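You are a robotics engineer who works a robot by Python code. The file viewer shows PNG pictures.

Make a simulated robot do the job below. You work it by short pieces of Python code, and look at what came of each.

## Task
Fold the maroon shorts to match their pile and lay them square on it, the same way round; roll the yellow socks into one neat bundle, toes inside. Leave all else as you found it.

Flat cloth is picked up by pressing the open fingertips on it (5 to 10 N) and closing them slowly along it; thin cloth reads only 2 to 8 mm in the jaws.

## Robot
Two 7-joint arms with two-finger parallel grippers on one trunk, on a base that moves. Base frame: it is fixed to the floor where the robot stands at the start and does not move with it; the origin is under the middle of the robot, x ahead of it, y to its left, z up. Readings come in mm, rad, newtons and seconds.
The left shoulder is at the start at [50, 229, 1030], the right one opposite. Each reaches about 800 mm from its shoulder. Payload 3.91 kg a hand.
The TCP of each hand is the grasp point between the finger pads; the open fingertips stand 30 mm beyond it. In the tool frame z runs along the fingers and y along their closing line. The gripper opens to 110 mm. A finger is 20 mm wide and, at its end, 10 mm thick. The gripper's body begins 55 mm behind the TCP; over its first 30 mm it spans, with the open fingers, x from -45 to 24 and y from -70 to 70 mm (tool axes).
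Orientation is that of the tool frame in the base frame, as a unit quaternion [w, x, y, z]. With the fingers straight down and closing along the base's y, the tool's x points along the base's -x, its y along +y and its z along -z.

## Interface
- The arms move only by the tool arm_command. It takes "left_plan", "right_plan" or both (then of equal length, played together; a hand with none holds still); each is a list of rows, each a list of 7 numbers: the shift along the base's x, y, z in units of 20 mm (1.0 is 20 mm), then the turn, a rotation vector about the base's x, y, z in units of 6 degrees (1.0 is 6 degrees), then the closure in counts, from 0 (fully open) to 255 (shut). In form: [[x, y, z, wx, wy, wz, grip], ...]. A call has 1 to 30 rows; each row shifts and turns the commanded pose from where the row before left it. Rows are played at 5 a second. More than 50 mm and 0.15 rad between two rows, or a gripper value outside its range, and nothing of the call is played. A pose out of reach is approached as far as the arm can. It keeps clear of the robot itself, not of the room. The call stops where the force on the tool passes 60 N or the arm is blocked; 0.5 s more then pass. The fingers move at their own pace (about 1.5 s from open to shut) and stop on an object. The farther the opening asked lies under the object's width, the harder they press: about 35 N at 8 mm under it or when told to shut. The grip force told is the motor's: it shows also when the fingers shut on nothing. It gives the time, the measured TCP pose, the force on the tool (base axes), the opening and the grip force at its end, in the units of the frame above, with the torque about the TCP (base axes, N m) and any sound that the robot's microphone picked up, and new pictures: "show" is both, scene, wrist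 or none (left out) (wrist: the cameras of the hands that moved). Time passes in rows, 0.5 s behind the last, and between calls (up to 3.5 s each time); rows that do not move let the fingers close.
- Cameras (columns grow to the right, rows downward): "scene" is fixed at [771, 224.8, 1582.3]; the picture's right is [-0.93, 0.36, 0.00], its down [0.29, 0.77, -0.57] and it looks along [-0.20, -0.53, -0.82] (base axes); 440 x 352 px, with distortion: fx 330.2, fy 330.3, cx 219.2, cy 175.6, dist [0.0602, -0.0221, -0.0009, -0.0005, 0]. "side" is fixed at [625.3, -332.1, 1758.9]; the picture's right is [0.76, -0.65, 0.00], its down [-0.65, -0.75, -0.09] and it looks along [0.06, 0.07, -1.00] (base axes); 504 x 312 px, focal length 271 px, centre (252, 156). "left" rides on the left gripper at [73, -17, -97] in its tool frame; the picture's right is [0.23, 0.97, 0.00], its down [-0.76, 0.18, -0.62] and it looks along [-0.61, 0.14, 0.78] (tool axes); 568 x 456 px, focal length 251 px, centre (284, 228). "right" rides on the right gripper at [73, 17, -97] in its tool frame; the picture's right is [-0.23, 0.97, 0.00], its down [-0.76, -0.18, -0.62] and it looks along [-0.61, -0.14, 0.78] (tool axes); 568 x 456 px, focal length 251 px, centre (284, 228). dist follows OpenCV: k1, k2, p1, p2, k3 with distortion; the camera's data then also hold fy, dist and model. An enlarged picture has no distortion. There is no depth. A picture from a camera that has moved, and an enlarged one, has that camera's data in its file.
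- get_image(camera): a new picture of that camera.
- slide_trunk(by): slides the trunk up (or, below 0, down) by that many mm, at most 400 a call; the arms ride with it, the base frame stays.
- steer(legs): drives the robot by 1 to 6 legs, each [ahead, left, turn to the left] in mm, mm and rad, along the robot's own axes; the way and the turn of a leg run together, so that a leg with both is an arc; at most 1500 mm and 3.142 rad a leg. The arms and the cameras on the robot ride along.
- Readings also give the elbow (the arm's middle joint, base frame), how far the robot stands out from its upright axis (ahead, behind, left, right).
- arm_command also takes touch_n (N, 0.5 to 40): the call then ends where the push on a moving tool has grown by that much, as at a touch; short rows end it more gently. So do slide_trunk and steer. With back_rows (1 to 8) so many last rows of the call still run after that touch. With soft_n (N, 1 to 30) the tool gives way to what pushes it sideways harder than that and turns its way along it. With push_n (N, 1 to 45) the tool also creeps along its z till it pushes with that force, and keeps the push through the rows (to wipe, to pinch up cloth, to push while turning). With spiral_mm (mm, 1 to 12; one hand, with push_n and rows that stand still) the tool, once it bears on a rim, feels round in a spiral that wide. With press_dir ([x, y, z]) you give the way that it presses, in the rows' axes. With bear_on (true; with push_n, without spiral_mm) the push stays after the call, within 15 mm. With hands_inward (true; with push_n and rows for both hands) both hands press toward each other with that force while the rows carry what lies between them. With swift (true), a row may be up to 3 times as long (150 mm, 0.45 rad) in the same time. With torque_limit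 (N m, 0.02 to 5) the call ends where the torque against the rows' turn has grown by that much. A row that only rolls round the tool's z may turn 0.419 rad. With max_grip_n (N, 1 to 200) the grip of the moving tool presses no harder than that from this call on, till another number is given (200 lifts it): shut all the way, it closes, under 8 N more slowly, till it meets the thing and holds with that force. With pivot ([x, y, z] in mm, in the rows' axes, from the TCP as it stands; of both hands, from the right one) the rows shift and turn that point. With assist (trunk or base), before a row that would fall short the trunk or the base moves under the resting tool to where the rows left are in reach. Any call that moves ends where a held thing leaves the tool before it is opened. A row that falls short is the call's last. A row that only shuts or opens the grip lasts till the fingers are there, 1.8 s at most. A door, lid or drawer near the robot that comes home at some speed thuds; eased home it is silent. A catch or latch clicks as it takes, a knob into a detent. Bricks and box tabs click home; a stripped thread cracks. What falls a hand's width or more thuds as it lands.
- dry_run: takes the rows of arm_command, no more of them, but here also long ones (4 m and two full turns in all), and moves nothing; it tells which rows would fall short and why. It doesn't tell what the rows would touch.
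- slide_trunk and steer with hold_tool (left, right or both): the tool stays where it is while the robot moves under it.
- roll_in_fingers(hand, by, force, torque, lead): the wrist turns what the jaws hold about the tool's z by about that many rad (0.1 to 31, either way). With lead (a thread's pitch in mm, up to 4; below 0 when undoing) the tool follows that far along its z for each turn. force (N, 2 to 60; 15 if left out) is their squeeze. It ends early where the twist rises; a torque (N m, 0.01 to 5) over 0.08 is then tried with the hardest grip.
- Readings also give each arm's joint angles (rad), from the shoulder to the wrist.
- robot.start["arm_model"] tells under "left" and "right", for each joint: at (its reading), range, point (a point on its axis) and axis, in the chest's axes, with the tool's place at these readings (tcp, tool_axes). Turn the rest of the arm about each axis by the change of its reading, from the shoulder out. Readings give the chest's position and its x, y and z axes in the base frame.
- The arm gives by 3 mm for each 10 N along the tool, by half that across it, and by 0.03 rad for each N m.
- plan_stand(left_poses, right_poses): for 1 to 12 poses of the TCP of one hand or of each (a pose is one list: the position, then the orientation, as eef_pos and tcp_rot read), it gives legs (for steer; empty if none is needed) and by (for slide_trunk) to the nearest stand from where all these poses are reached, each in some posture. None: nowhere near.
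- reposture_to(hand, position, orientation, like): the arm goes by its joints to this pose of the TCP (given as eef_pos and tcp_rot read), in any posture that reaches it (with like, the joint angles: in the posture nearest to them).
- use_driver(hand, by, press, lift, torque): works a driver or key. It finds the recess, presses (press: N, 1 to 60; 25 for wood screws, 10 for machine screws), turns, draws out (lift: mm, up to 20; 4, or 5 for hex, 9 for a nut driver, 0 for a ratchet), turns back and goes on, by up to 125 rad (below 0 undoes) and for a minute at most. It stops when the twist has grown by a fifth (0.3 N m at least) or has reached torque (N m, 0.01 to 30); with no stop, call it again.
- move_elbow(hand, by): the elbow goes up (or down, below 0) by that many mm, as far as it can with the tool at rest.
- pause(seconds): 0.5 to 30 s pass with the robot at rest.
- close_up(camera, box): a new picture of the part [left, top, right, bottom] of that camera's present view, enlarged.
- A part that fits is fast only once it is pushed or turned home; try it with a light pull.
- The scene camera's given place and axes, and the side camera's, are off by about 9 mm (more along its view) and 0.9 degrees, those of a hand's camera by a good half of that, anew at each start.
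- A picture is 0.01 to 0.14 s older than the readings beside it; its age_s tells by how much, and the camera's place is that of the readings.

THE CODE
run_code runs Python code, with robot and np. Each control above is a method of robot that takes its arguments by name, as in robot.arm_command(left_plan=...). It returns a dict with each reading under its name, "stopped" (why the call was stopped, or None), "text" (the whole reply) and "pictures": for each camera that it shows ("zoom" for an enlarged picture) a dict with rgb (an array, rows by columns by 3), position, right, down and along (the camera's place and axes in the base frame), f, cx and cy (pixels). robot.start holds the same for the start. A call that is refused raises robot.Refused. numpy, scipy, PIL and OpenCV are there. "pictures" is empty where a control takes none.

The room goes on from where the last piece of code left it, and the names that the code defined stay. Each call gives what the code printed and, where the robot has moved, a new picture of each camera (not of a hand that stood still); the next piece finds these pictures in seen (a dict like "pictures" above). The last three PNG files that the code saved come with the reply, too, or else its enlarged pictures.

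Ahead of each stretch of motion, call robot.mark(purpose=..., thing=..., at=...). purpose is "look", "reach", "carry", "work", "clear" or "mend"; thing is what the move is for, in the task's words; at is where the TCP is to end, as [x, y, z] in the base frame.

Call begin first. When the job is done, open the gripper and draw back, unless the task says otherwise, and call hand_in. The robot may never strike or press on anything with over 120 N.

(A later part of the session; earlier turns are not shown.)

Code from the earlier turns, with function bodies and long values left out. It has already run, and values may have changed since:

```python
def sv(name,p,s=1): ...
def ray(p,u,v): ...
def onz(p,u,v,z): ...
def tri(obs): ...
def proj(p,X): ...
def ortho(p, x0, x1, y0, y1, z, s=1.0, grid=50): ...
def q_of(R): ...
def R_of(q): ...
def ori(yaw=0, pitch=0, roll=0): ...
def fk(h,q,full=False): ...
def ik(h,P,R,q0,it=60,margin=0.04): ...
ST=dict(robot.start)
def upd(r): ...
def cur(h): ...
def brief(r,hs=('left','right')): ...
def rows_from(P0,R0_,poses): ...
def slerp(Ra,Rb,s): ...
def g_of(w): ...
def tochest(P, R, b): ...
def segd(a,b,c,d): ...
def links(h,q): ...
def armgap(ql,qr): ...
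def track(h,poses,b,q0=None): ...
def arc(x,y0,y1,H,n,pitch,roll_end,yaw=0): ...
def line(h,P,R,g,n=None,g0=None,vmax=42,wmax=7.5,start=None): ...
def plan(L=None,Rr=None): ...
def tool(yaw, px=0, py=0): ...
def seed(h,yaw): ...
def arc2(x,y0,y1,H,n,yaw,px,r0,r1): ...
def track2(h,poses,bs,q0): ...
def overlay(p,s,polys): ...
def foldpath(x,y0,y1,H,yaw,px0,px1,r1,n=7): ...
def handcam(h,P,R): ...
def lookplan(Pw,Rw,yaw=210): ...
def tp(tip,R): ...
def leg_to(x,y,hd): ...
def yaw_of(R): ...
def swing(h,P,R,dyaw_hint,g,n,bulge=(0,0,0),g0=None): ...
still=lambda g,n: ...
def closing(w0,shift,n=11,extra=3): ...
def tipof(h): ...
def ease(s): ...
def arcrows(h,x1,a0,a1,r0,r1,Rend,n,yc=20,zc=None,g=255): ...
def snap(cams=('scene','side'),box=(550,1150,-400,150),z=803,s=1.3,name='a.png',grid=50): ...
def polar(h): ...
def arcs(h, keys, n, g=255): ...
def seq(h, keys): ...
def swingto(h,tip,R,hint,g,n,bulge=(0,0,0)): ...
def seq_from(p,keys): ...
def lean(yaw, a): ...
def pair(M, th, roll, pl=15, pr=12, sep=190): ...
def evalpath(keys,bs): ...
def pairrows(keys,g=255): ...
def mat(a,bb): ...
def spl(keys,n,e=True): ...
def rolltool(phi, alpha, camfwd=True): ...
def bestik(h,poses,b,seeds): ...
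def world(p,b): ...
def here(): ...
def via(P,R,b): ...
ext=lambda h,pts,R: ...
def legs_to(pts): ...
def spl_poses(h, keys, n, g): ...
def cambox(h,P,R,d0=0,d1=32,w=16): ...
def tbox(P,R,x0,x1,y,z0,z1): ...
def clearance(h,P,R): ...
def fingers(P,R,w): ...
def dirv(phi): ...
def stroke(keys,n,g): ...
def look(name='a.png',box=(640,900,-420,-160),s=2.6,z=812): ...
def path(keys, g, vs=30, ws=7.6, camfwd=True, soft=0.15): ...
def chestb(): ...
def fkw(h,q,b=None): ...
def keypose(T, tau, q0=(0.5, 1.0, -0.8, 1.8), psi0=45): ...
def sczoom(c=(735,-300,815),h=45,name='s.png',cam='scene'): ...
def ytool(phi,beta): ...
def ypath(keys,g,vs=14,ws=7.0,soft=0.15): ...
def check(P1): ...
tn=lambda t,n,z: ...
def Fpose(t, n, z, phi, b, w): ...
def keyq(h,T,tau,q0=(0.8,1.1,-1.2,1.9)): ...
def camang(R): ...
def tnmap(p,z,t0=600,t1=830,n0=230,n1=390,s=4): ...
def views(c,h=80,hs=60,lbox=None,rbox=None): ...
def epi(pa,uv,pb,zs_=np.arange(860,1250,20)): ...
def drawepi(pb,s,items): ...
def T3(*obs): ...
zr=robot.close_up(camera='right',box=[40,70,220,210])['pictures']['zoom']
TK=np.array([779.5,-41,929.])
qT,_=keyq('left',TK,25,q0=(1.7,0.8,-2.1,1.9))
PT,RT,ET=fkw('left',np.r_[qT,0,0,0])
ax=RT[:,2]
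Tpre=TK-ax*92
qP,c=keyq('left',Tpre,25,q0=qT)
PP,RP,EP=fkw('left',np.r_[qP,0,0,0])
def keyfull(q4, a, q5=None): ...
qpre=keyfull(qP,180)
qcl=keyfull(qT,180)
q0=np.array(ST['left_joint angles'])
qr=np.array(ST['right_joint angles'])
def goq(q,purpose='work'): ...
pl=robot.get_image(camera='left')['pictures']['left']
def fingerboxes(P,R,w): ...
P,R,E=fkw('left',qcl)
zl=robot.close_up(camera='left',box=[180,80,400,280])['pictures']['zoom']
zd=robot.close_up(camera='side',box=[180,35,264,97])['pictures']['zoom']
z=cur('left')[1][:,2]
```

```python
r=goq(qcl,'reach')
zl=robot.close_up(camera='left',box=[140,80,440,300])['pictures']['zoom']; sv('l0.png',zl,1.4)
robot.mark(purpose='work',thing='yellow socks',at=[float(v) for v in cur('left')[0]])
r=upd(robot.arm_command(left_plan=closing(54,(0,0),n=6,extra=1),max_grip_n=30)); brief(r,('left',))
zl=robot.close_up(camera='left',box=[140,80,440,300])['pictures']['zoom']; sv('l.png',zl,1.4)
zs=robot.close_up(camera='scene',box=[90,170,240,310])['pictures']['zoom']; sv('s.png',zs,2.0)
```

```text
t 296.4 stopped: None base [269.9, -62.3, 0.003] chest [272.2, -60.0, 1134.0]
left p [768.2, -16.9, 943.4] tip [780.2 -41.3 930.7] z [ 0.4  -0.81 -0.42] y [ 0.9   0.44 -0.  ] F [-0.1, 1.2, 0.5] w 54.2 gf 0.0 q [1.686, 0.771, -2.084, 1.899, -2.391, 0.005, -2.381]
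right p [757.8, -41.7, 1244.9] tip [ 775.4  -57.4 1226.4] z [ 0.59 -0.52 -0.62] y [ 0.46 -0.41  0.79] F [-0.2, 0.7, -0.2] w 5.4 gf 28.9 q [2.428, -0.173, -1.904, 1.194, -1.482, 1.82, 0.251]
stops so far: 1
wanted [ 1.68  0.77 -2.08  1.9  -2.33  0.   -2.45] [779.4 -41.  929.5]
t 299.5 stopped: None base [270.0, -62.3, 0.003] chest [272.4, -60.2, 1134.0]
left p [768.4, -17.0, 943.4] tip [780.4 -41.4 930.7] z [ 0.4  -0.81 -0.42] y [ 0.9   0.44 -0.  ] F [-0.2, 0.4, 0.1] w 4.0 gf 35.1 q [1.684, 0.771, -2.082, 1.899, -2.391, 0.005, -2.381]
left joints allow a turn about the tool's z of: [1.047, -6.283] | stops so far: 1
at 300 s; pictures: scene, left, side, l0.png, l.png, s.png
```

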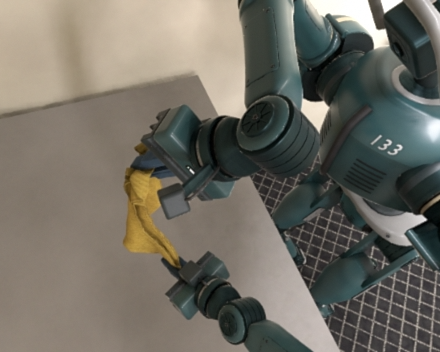

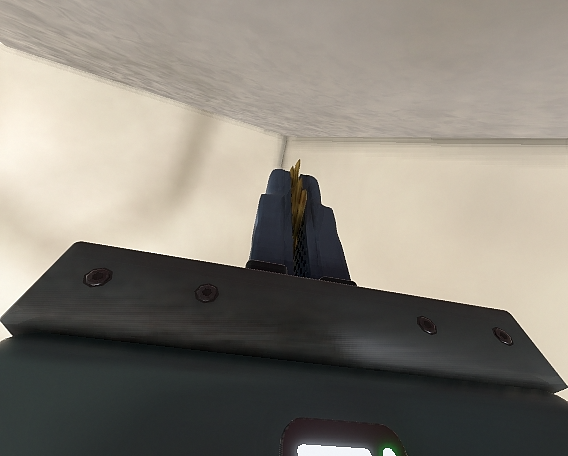

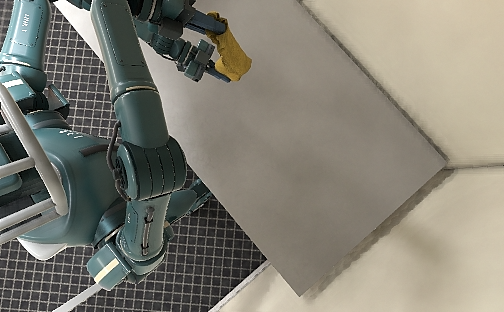

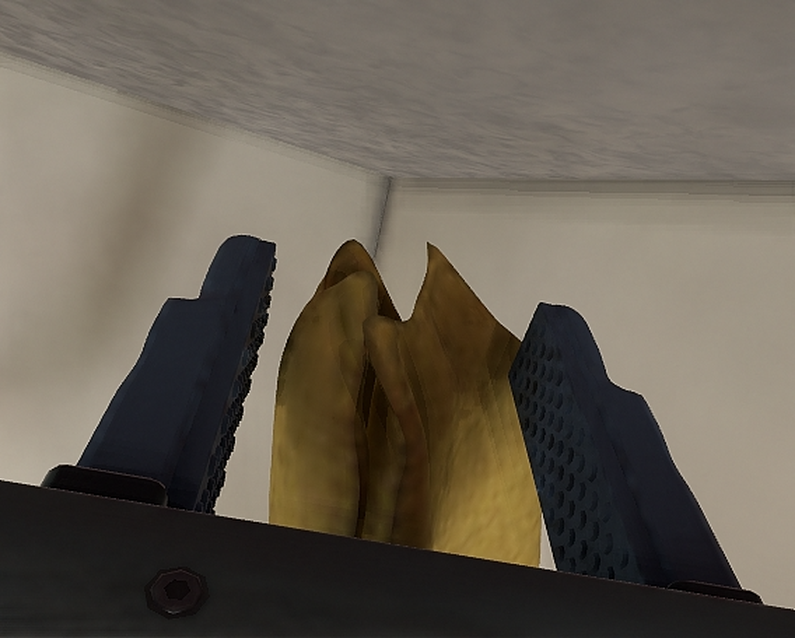

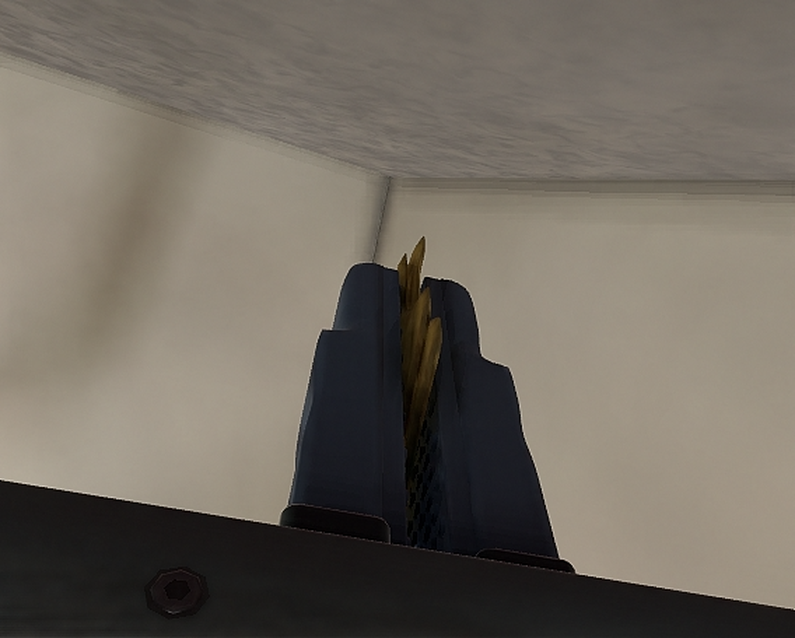

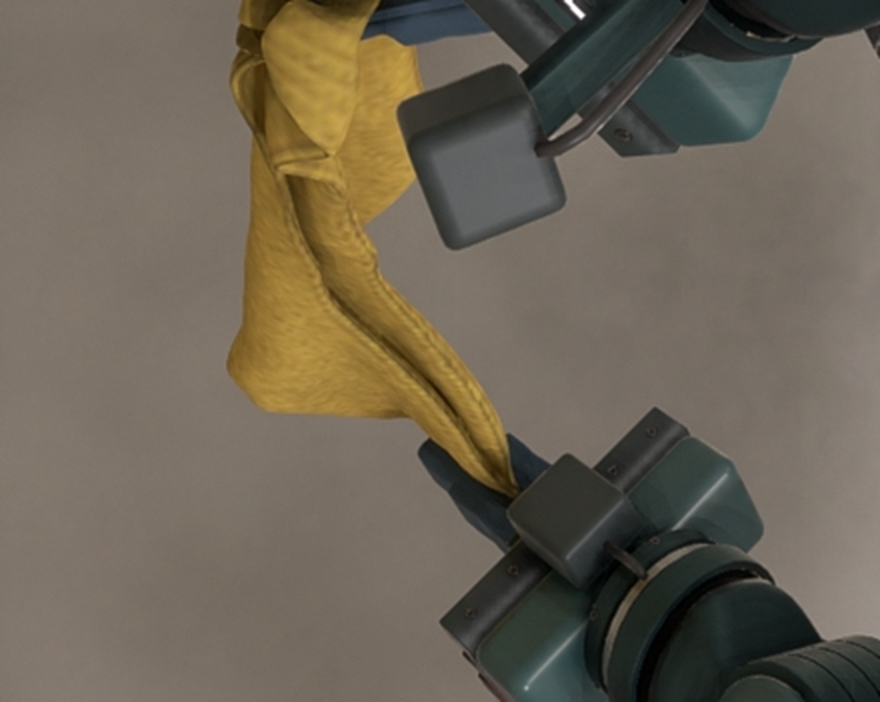

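```python
t0=tipof('right')
k=[[*t0,-42,52],[792,-68,1227,26,50]]
P1=ypath(k,255,vs=24,ws=6.5,soft=0.6); check(P1)
qs,es=track2('right',[p[:2] for p in P1],[chestb()]*len(P1),np.array(ST['right_joint angles']))
print([round(armgap(np.array(ST['left_joint angles']),q)) for q in qs])
robot.mark(purpose='work',thing='yellow socks',at=[float(v) for v in P1[-1][0]])
r=upd(robot.arm_command(**plan(None,P1))); brief(r)
def pics(sb=(80,140,250,320),db=(175,10,275,100),rb=(20,30,360,300)):
    global zs,zd,zr
    zs=robot.close_up(camera='scene',box=list(sb))['pictures']['zoom']; sv('s.png',zs,2.0)
    zd=robot.close_up(camera='side',box=list(db))['pictures']['zoom']; sv('d.png',zd,1.8)
    zr=robot.close_up(camera='right',box=list(rb))['pictures']['zoom']; sv('h.png',zr,1.7)
pics()
```

```text
clear [424, 424, 424, 425, 425, 426, 426, 427, 427, 428, 428, 428]
every row is in reach
[ 2.3   0.5  -1.68  1.75 -1.57  1.11 -0.64] 0.02 elbow y -419
[166, 170, 176, 183, 191, 198, 199, 199, 200, 201, 201, 202]
t 302.5 stopped: None base [270.0, -62.3, 0.003] chest [272.0, -59.3, 1134.7]
left p [768.4, -17.0, 943.4] tip [780.4 -41.4 930.7] z [ 0.4  -0.81 -0.42] y [ 0.9   0.44 -0.  ] F [-0.7, 0.8, 0.1] w 4.0 gf 35.1 q [1.682, 0.771, -2.082, 1.899, -2.391, 0.005, -2.382]
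right p [772.0, -77.9, 1248.0] tip [ 792.7  -67.8 1228.8] z [ 0.69  0.34 -0.64] y [0.58 0.28 0.77] F [0.1, 0.6, -0.1] w 5.3 gf 28.5 q [2.293, 0.499, -1.679, 1.752, -1.574, 1.108, -0.635]
right joints allow a turn about the tool's z of: [3.665, -2.269] | stops so far: 1
at 303 s; pictures: scene, right, side, s.png, d.png, h.png
```

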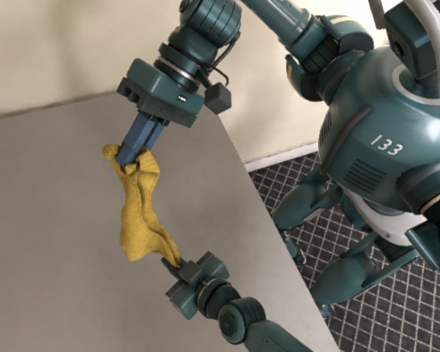

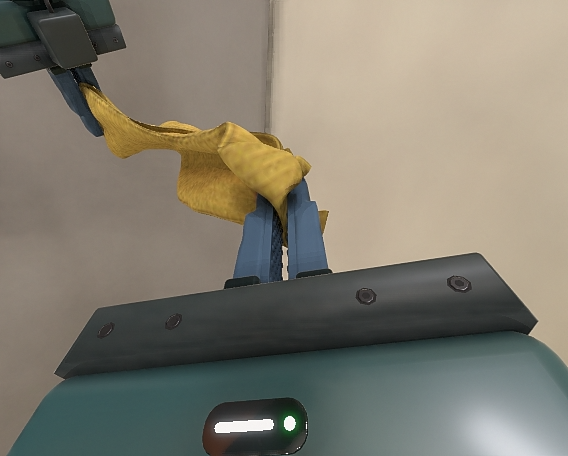

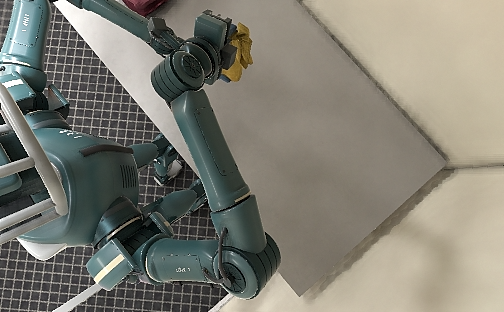

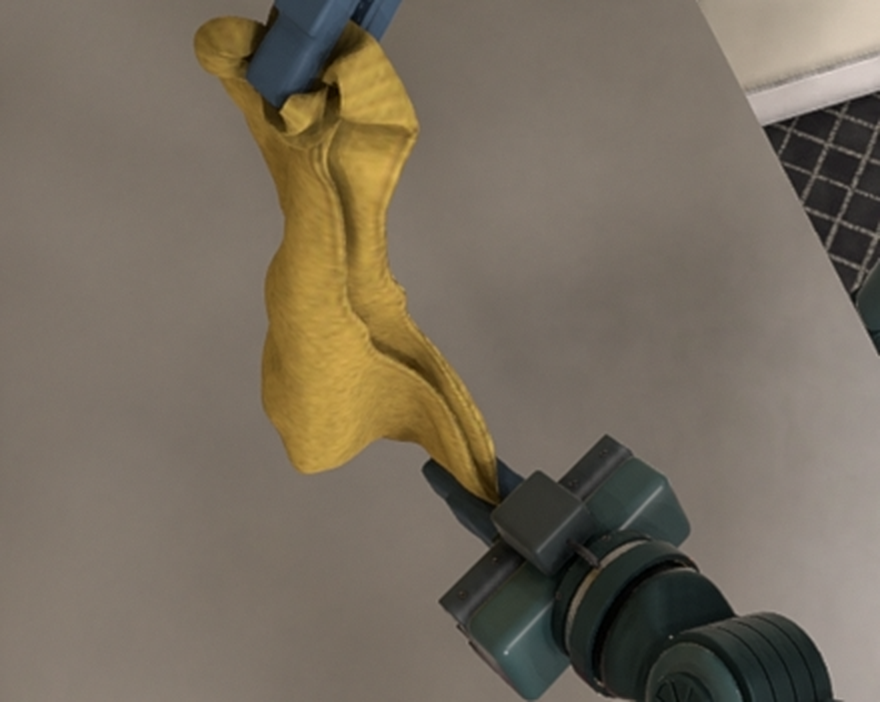

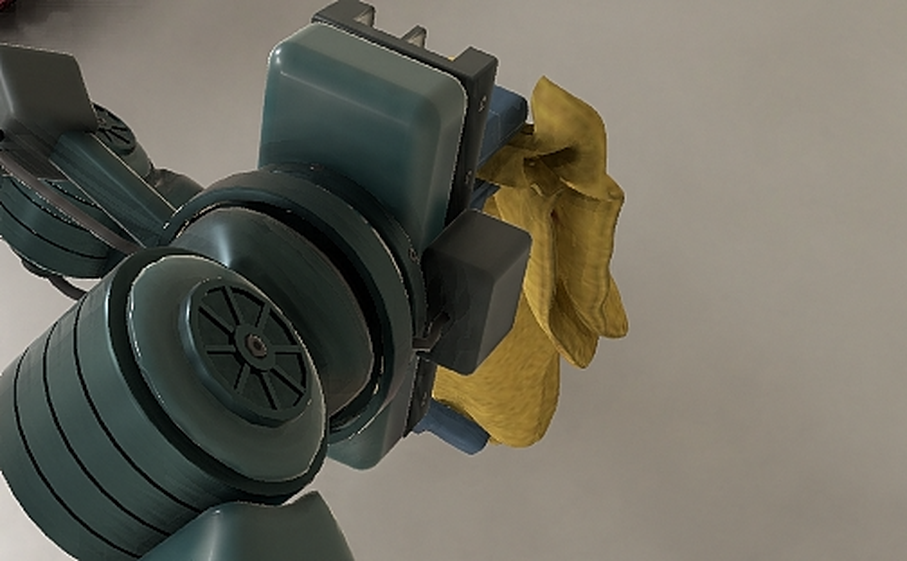

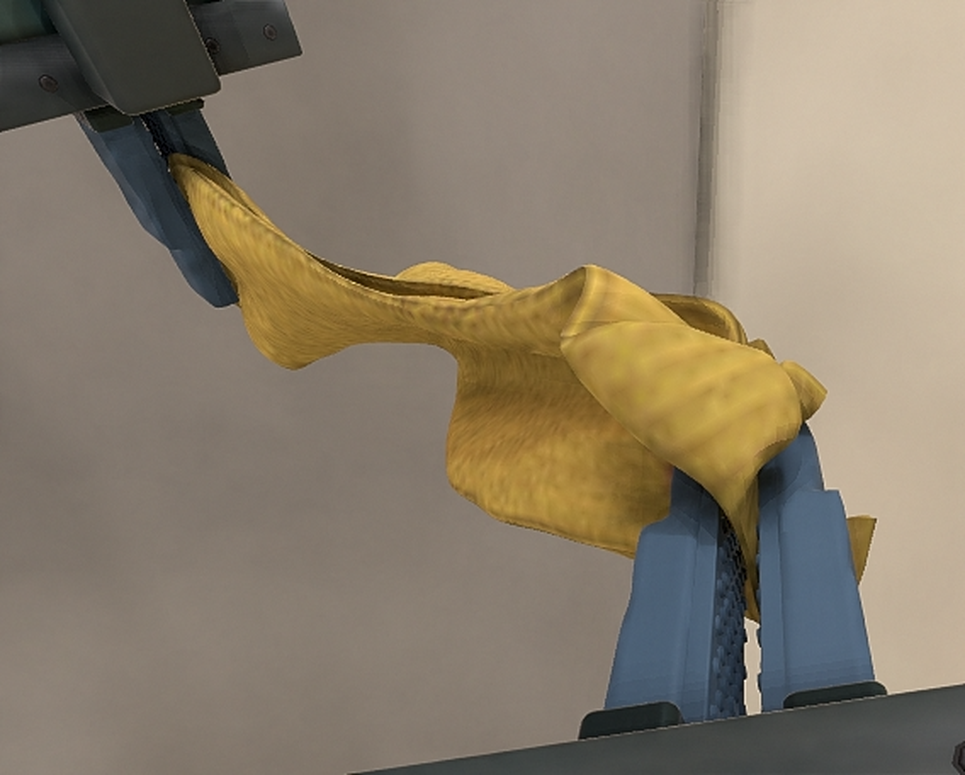

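```python
def keyframe(K,tau):
    q4,c=keyq('left',K,tau,q0=np.array(ST['left_joint angles'])[:4]); P,R,E=fkw('left',np.r_[q4,0,0,0])
    a=R[:,2]; b=np.array([0,0,1.])-a*a[2]; b/=np.linalg.norm(b); f=np.cross(b,a); return q4,a,b,f,c
def keyfor(H,a_,b_,f_,tau):
    K=np.array(tipof('left'))
    for i in range(6):
        q4,a,b,f,c=keyframe(K,tau); K=H-a*a_-b*b_-f*f_
    return K,keyframe(K,tau)
def rel():
    P,R=cur('left'); K=P+30*R[:,2]; a=R[:,2]; b=np.array([0,0,1.])-a*a[2]; b/=np.linalg.norm(b); f=np.cross(b,a); d=tipof('right')-K
    print('holder a,b,f',round(d@a),round(d@b),round(d@f),'cam',round(camang(R)),'psi',round(np.degrees(np.arctan2(a[1],a[0]))),'tau',round(-np.degrees(np.arcsin(a[2]))))
    return K,a,b,f
rel()
K,(q4,a,b,f,c)=keyfor(tipof('right'),-60,260,12,16); print(K.round(),q4.round(2),c,f.round(2))
c0=camang(fkw('left',np.r_[q4,0,0,0])[1]); S=np.radians(c0-30); q1=np.r_[q4,S+2.5,0,-2.5]; print(q1.round(2))
q0=np.array(ST['left_joint angles'])
print([round(armgap(q0+(q1-q0)*u,np.array(ST['right_joint angles']))) for u in np.linspace(0,1,8)],[(fkw('left',q0+(q1-q0)*u)[0]).round().tolist() for u in (0,0.5,1)])
r=goq(q1); rel(); pics()
```

```text
holder a,b,f -100 282 -1 cam 180 psi -64 tau 25
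[776. -60. 962.] [ 1.48  0.82 -1.83  1.92] 1.2302426332770423e-29 [0.91 0.43 0.  ]
[ 1.48  0.82 -1.83  1.92  0.23  0.   -2.5 ]
[203, 200, 184, 167, 157, 156, 164, 151] [[767.0, -16.0, 942.0], [764.0, -28.0, 956.0], [764.0, -34.0, 971.0]]
t 307.2 stopped: None base [270.0, -62.3, 0.003] chest [272.1, -59.3, 1135.2]
left p [763.1, -35.0, 970.6] tip [775.5 -61.1 962.3] z [ 0.41 -0.87 -0.28] y [-0.84 -0.24 -0.48] F [-0.6, -0.5, 0.0] w 4.0 gf 35.1 q [1.491, 0.819, -1.84, 1.922, -1.147, -0.009, -1.119]
right p [772.0, -77.8, 1247.8] tip [ 792.7  -67.7 1228.6] z [ 0.69  0.34 -0.64] y [0.58 0.27 0.77] F [0.1, 0.0, -1.9] w 5.3 gf 29.0 q [2.292, 0.499, -1.677, 1.752, -1.576, 1.11, -0.632]
stops so far: 1
wanted [ 1.48  0.82 -1.83  1.92  0.23  0.   -2.5 ] [775.9 -60.2 962.3]
holder a,b,f -60 260 13 cam 30 psi -65 tau 16
at 308 s; pictures: scene, left, side, s.png, d.png, h.png
```

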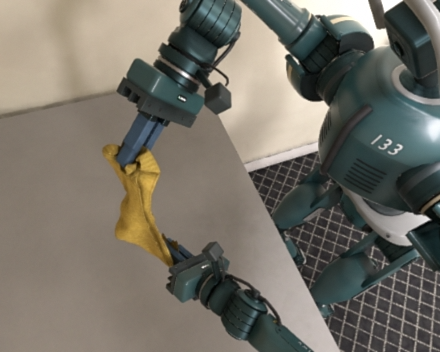

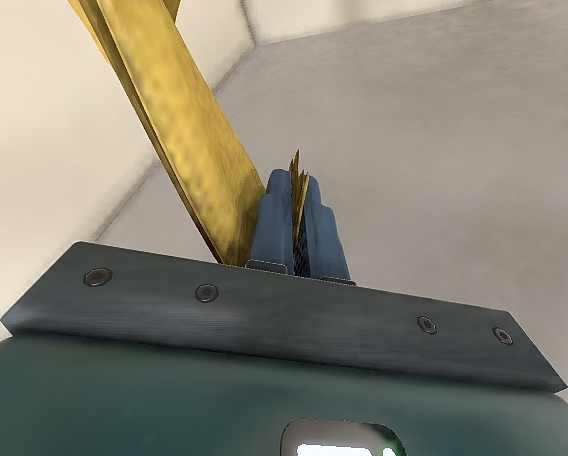

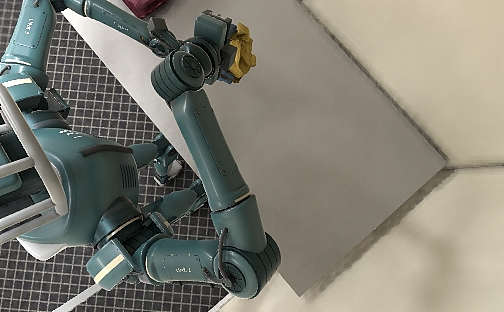

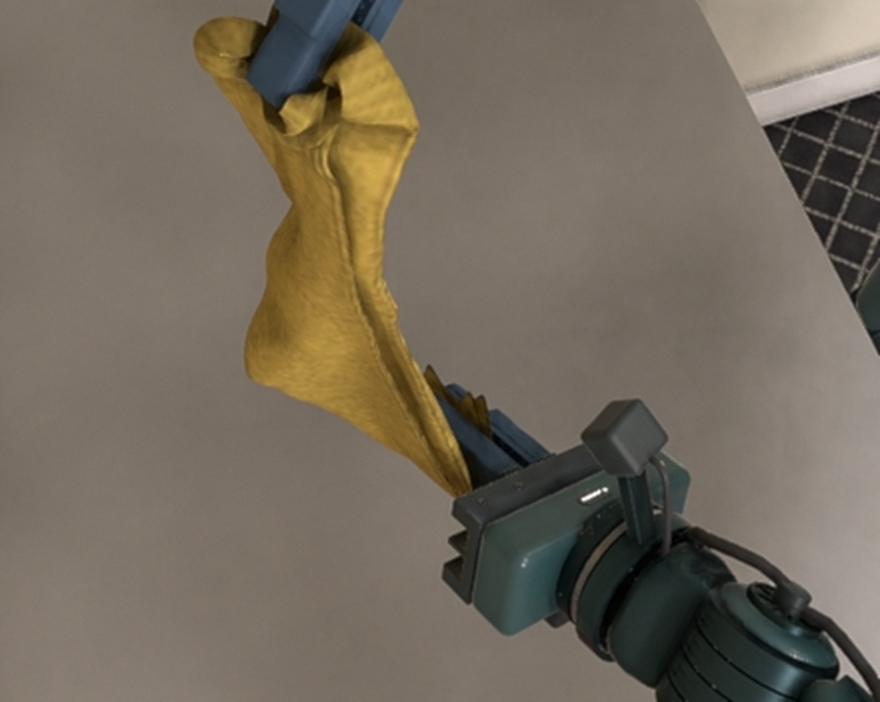

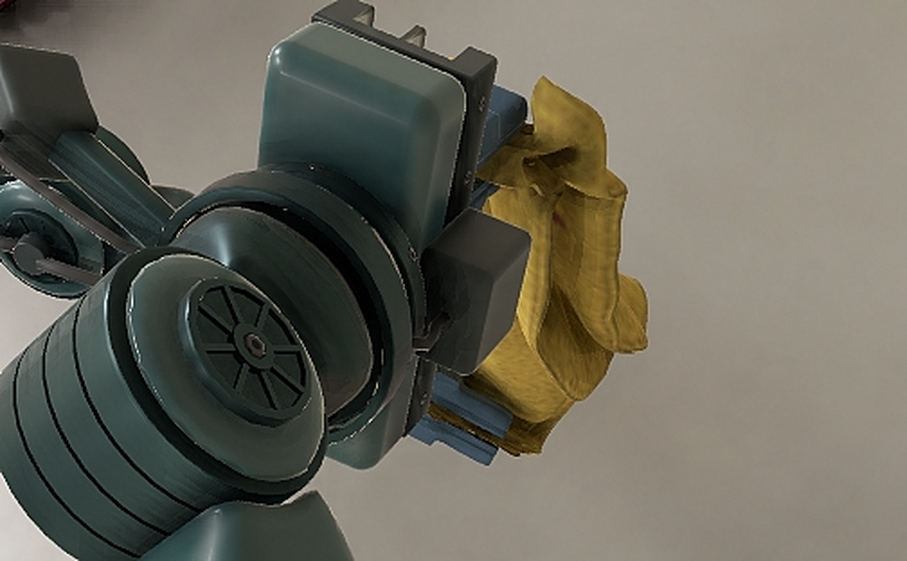

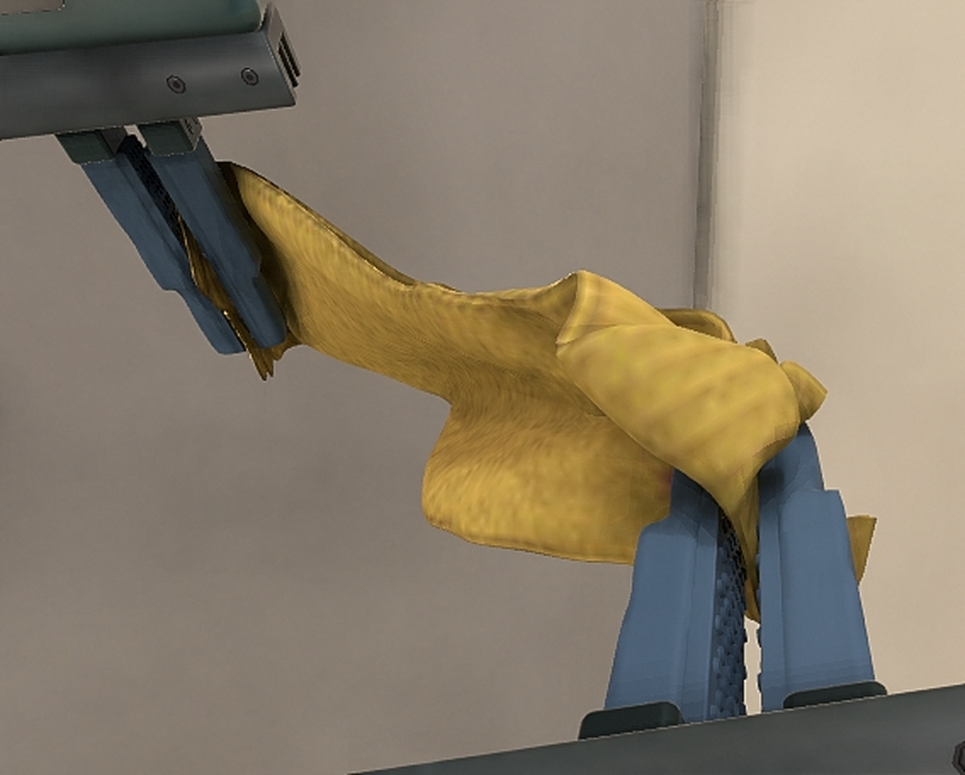

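```python
def wind(theta,a_,b_,f_,tau,go=True):
    K,(q4,a,b,f,c)=keyfor(tipof('right'),a_,b_,f_,tau)
    c0=camang(fkw('left',np.r_[q4,0,0,0])[1]); S=np.radians(c0-(180-theta)); q1=np.r_[q4,S/2,0,S/2]
    q0=np.array(ST['left_joint angles'])
    print('K',K.round(),q1.round(2),round(c,6),'gaps',[round(armgap(q0+(q1-q0)*u,np.array(ST['right_joint angles']))) for u in np.linspace(0,1,8)])
    if go: r=goq(q1); rel(); return r
r=wind(300,-52,203,17,13); pics(sb=(80,130,250,310))
zl=robot.close_up(camera='left',box=[140,60,440,300])['pictures']['zoom']; sv('d.png',zl,1.5)
```

```text
K [ 779.  -79. 1019.] [ 1.6   0.78 -1.83  1.93  0.23  0.    0.23] 0.0 gaps [152, 140, 140, 152, 134, 115, 105, 104]
Traceback (most recent call last):
  File "code147", line 7, in <module>
    r=wind(300,-52,203,17,13); pics(sb=(80,130,250,310))
  File "code147", line 6, in wind
    if go: r=goq(q1); rel(); return r
             ~~~^^^^
  File "code142", line 4, in goq
    r=upd(robot.reposture_to(hand='left',position=[float(v) for v in P],orientation=[float(v) for v in q_of(R)],like=[float(v) for v in q]))
          ~~~~~~~~~~~~~~~~~~^^^^^^^^^^^^^^^^^^^^^^^^^^^^^^^^^^^^^^^^^^^^^^^^^^^^^^^^^^^^^^^^^^^^^^^^^^^^^^^^^^^^^^^^^^^^^^^^^^^^^^^^^^^^^^^
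Refused: it found no way there; nothing moved
at 308 s; pictures: scene, side
```

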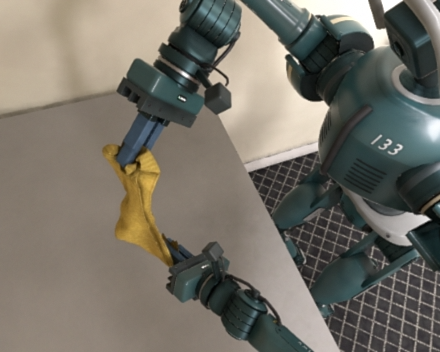

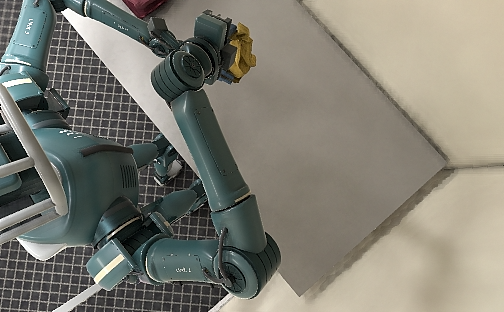

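```python
K,a,b,f=rel()
def spinrows(deg,n,g=255,shift=(0,0,0)):
    z=cur('left')[1][:,2]; return [[float(v) for v in np.r_[np.array(shift)/20/n,-z*deg/n/6,g]] for i in range(n)]
print('approach only', robot.dry_run(left_plan=[[float(v) for v in np.r_[b*10/20,0,0,0,255]] for i in range(24)])['text'])
print('spin+rise', robot.dry_run(left_plan=spinrows(150,19,shift=b*57))['text'])
print('spin 230', robot.dry_run(left_plan=spinrows(230,12))['text'])
print('spin 330', robot.dry_run(left_plan=spinrows(330,15))['text'])
print('right down', robot.dry_run(right_plan=[[float(v) for v in np.r_[-b*10/20+a*1.5/20,0,0,0,255]] for i in range(24)])['text'])
```

```text
holder a,b,f -60 260 13 cam 30 psi -65 tau 16
approach only every row is in reach
spin+rise every row is in reach
spin 230 every row is in reach
spin 330 every row is in reach
right down every row is in reach
at 308 s; pictures: scene, side
```

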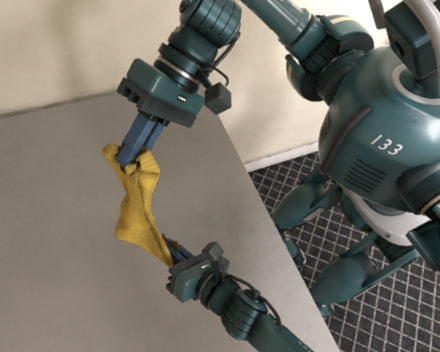

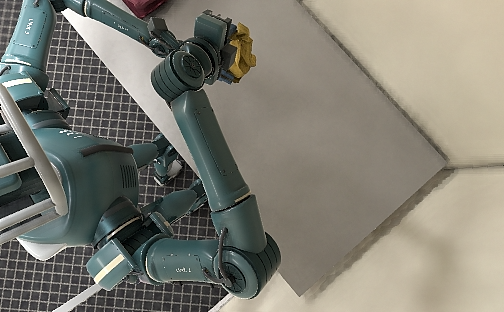

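```python
K,a,b,f=rel(); KF=(K,a,b,f)
def hold_pose(a_,b_,f_,beta=50,phi=25):
    K,a,b,f=KF; return tp(K+a*a_+b*b_+f*f_,ytool(phi,beta))
def windrows(deg,n,p0,p1,g=255):
    Rr=[hold_pose(*(np.array(p0)+(np.array(p1)-p0)*(i/n)))+(255,) for i in range(1,n+1)]
    return dict(left_plan=spinrows(deg,n,g),right_plan=plan(None,Rr)['right_plan'])
kw=windrows(165,11,(-60,260,13),(-52,197,18))
print(robot.dry_run(**kw)['text'])
robot.mark(purpose='work',thing='yellow socks',at=[float(v) for v in cur('left')[0]])
r=upd(robot.arm_command(**kw)); brief(r); rel(); pics(sb=(80,150,250,320))
zl=robot.close_up(camera='left',box=[140,60,440,300])['pictures']['zoom']; sv('d.png',zl,1.5)
```

```text
holder a,b,f -60 260 13 cam 30 psi -65 tau 16
every row is in reach
t 310.3 stopped: None base [270.0, -62.3, 0.003] chest [272.0, -59.4, 1135.2]
left p [762.6, -35.3, 970.8] tip [775.1 -61.3 962.6] z [ 0.42 -0.87 -0.27] y [0.72 0.13 0.68] F [0.2, 0.4, 1.0] w 3.8 gf 35.2 q [1.473, 0.82, -1.819, 1.925, 0.297, -0.014, 0.314]
right p [771.8, -66.0, 1183.4] tip [ 792.7  -56.3 1164.2] z [ 0.7   0.32 -0.64] y [0.58 0.28 0.77] F [0.7, -1.5, -0.5] w 5.3 gf 28.7 q [2.215, 0.483, -1.744, 1.869, -1.751, 1.052, -0.463]
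left joints allow a turn about the tool's z of: [5.236, -4.014] | right joints allow a turn about the tool's z of: [3.491, -2.443] | stops so far: 1
holder a,b,f -52 195 18 cam -135 psi -64 tau 16
at 310 s; pictures: scene, right, left, side, s.png, h.png, d.png
```

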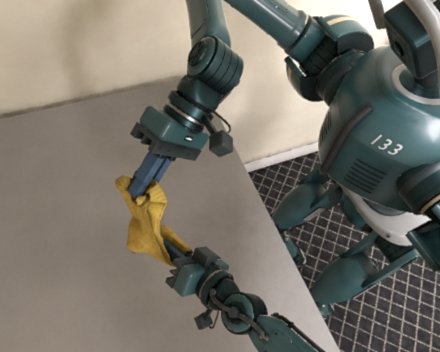

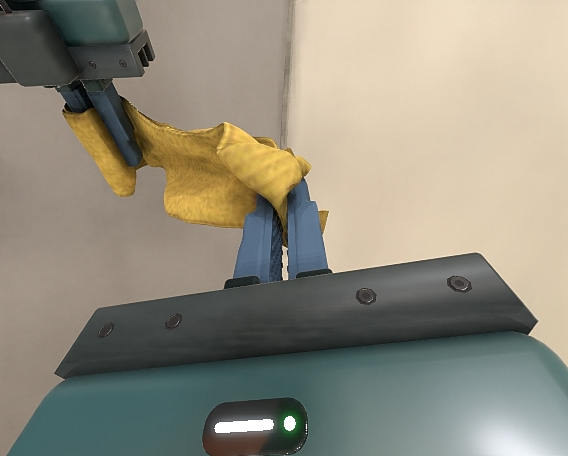

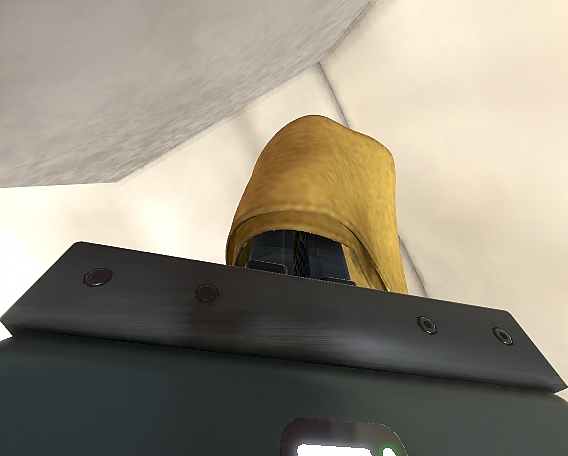

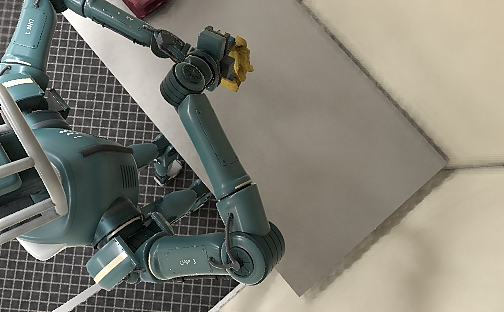

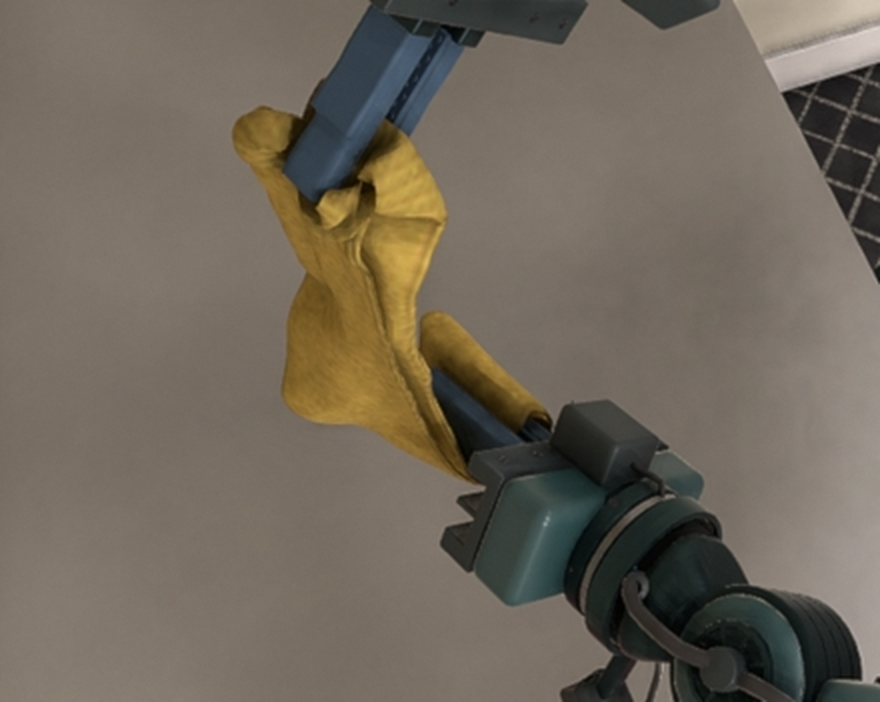

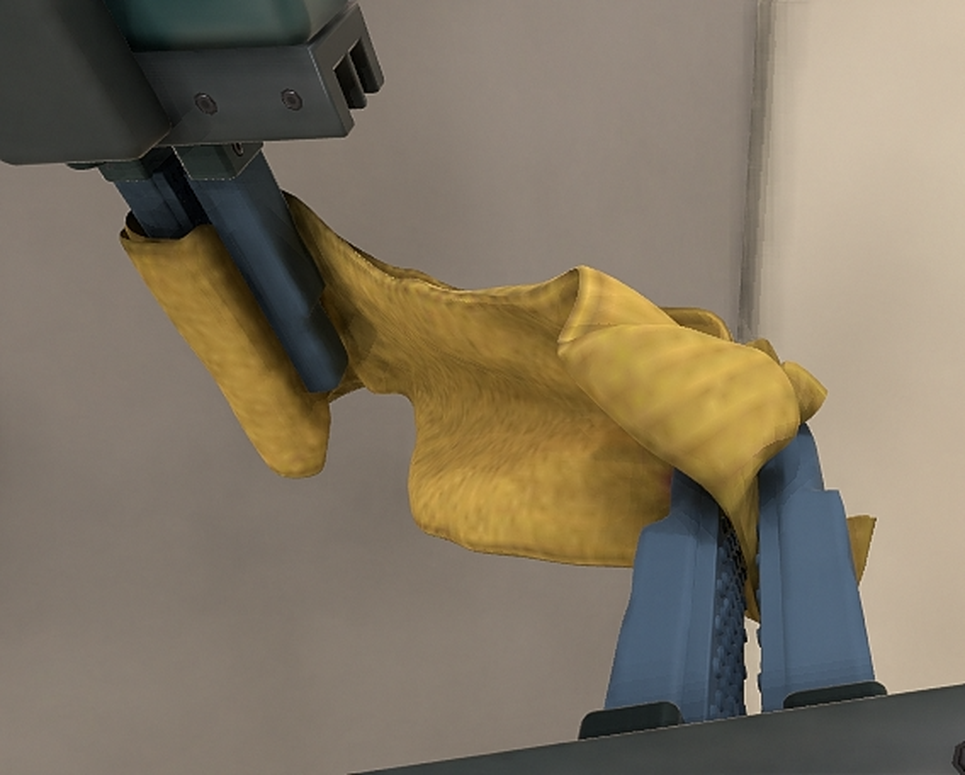

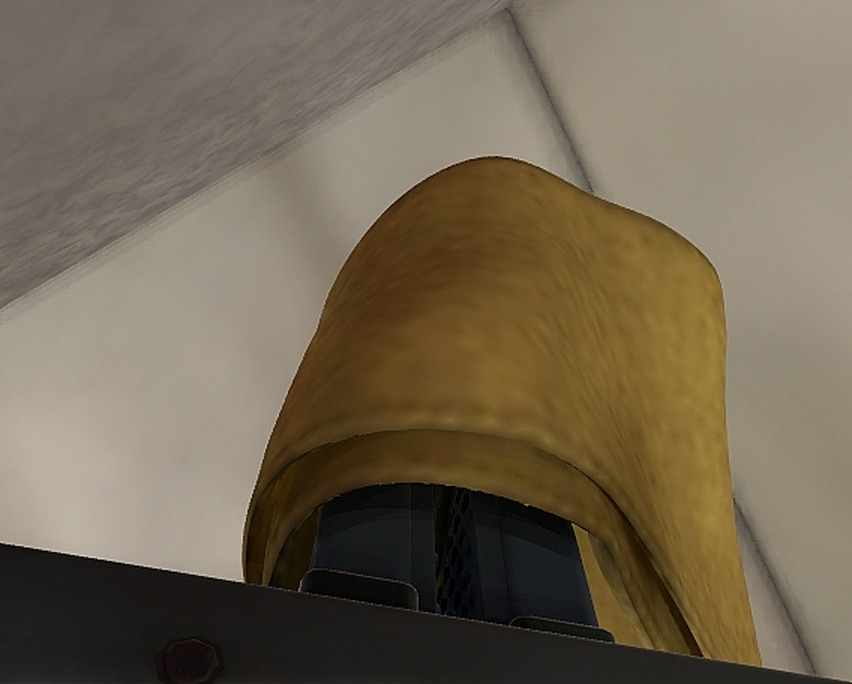

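```python
kw=windrows(165,12,(-52,195,18),(-30,130,22))
print(robot.dry_run(**kw)['text'])
robot.mark(purpose='work',thing='yellow socks',at=[float(v) for v in cur('left')[0]])
r=upd(robot.arm_command(**kw)); brief(r); rel(); pics(sb=(90,170,240,310))
zl=robot.close_up(camera='left',box=[120,20,460,300])['pictures']['zoom']; sv('d.png',zl,1.5)
```

```text
every row is in reach
t 313.4 stopped: None base [270.0, -62.3, 0.003] chest [272.1, -59.5, 1135.2]
left p [763.2, -33.1, 970.0] tip [775.7 -59.1 961.7] z [ 0.42 -0.87 -0.28] y [-0.55  0.   -0.83] F [0.8, 0.4, 0.6] w 3.7 gf 35.5 q [1.229, 0.838, -1.518, 1.927, 1.424, -0.173, 1.946]
right p [777.2, -69.1, 1115.8] tip [ 797.9  -59.4 1096.4] z [ 0.69  0.32 -0.65] y [0.59 0.27 0.76] F [0.5, 0.5, -0.7] w 5.3 gf 28.8 q [2.112, 0.494, -1.829, 1.953, -1.944, 0.984, -0.325]
left joints allow a turn about the tool's z of: [6.283, -1.222] | right joints allow a turn about the tool's z of: [4.189, -2.967] | stops so far: 1
holder a,b,f -28 132 20 cam 60 psi -64 tau 16
at 314 s; pictures: scene, right, left, side, s.png, h.png, d.png
```

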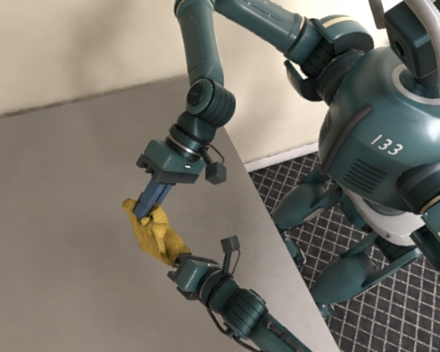

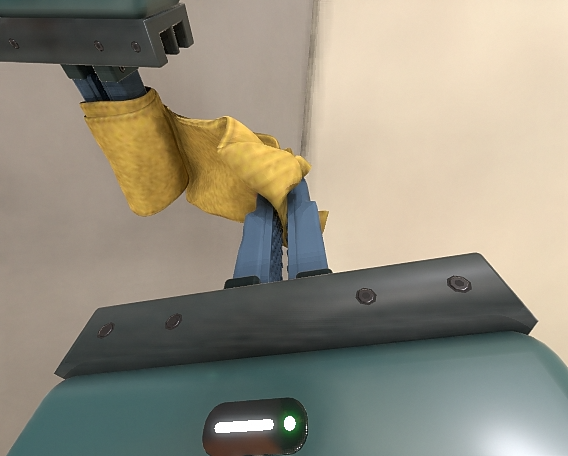

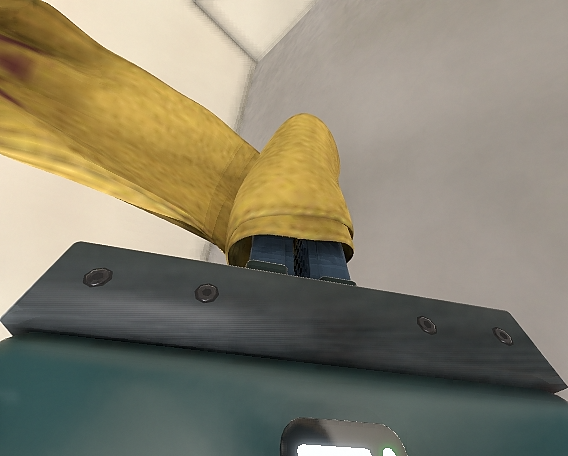

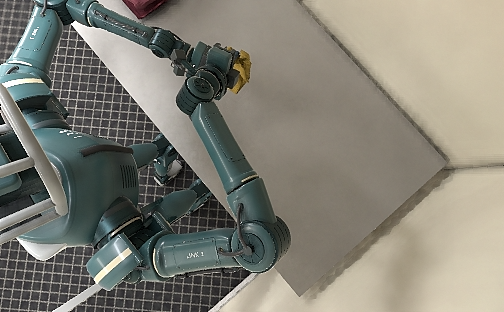

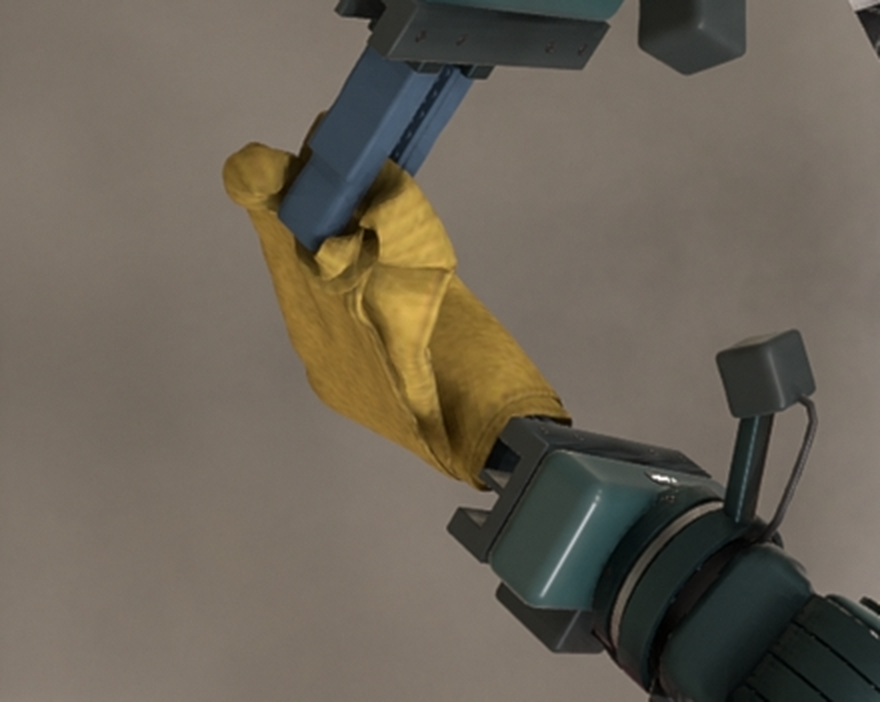

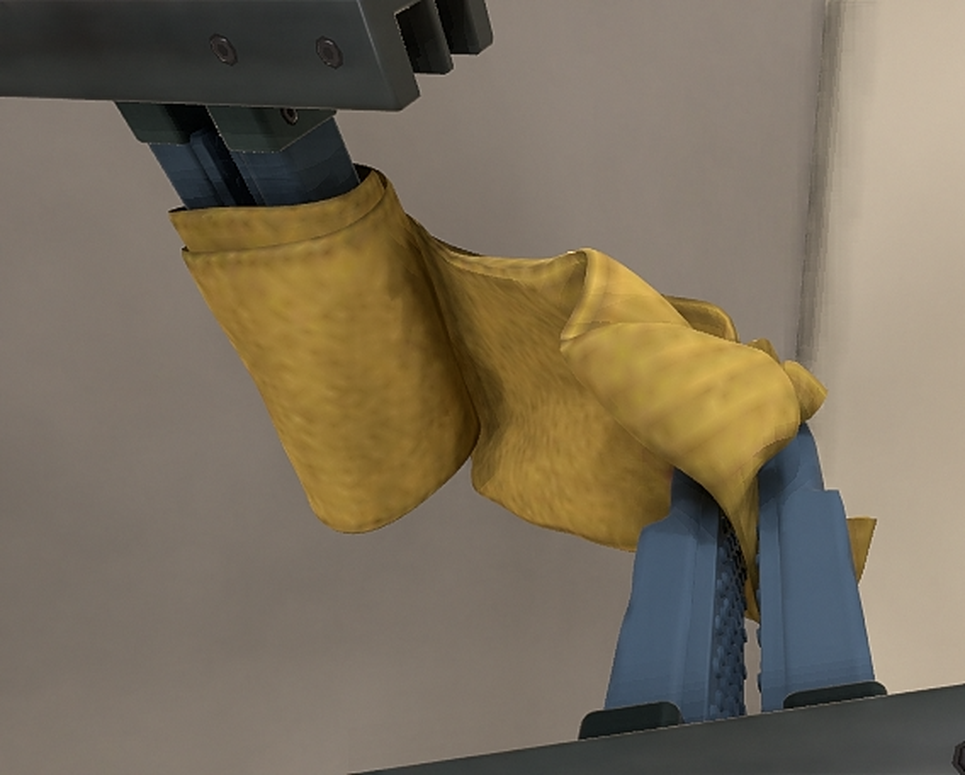

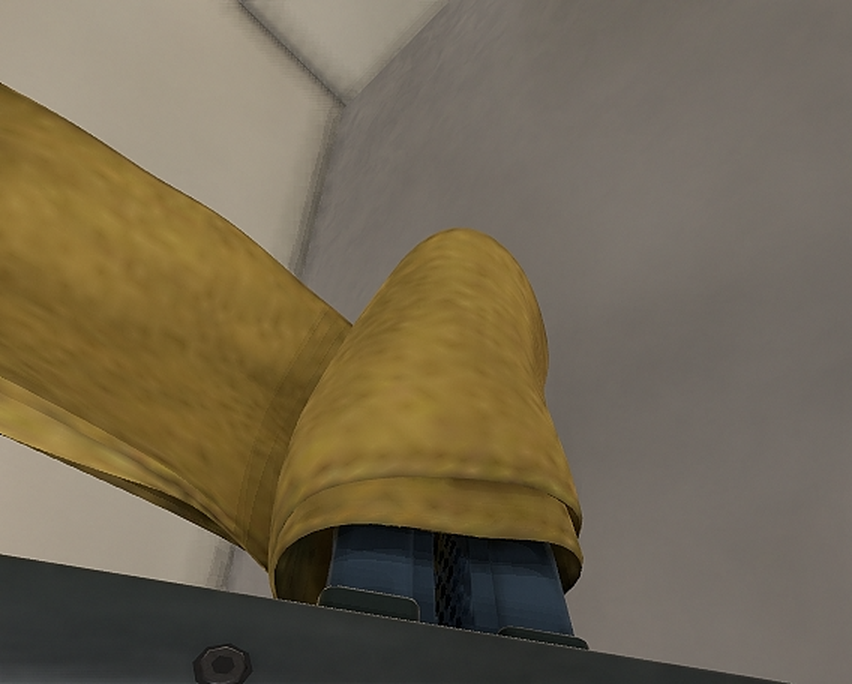

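```python
K,a,b,f=rel(); KF=(K,a,b,f)
def abf(X): d=np.array(X)-K; return np.round([d@a,d@b,d@f])
zd=robot.close_up(camera='side',box=[205,35,275,105])['pictures']['zoom']
def ring(a_,r,c): return ([K+a*a_+r*(b*np.cos(t)+f*np.sin(t)) for t in np.linspace(0,6.2832,40)],c)
rings=[ring(-58,26,(255,0,0)),ring(0,26,(0,255,0)),ring(28,26,(0,255,255))]
sv('d.png',overlay(zd,1.8,rings)); sv('s.png',overlay(zs,2.0,rings)); sv('h.png',overlay(zr,1.7,rings))
```

```text
holder a,b,f -28 132 20 cam 60 psi -64 tau 16
at 314 s; pictures: d.png, s.png, h.png
```

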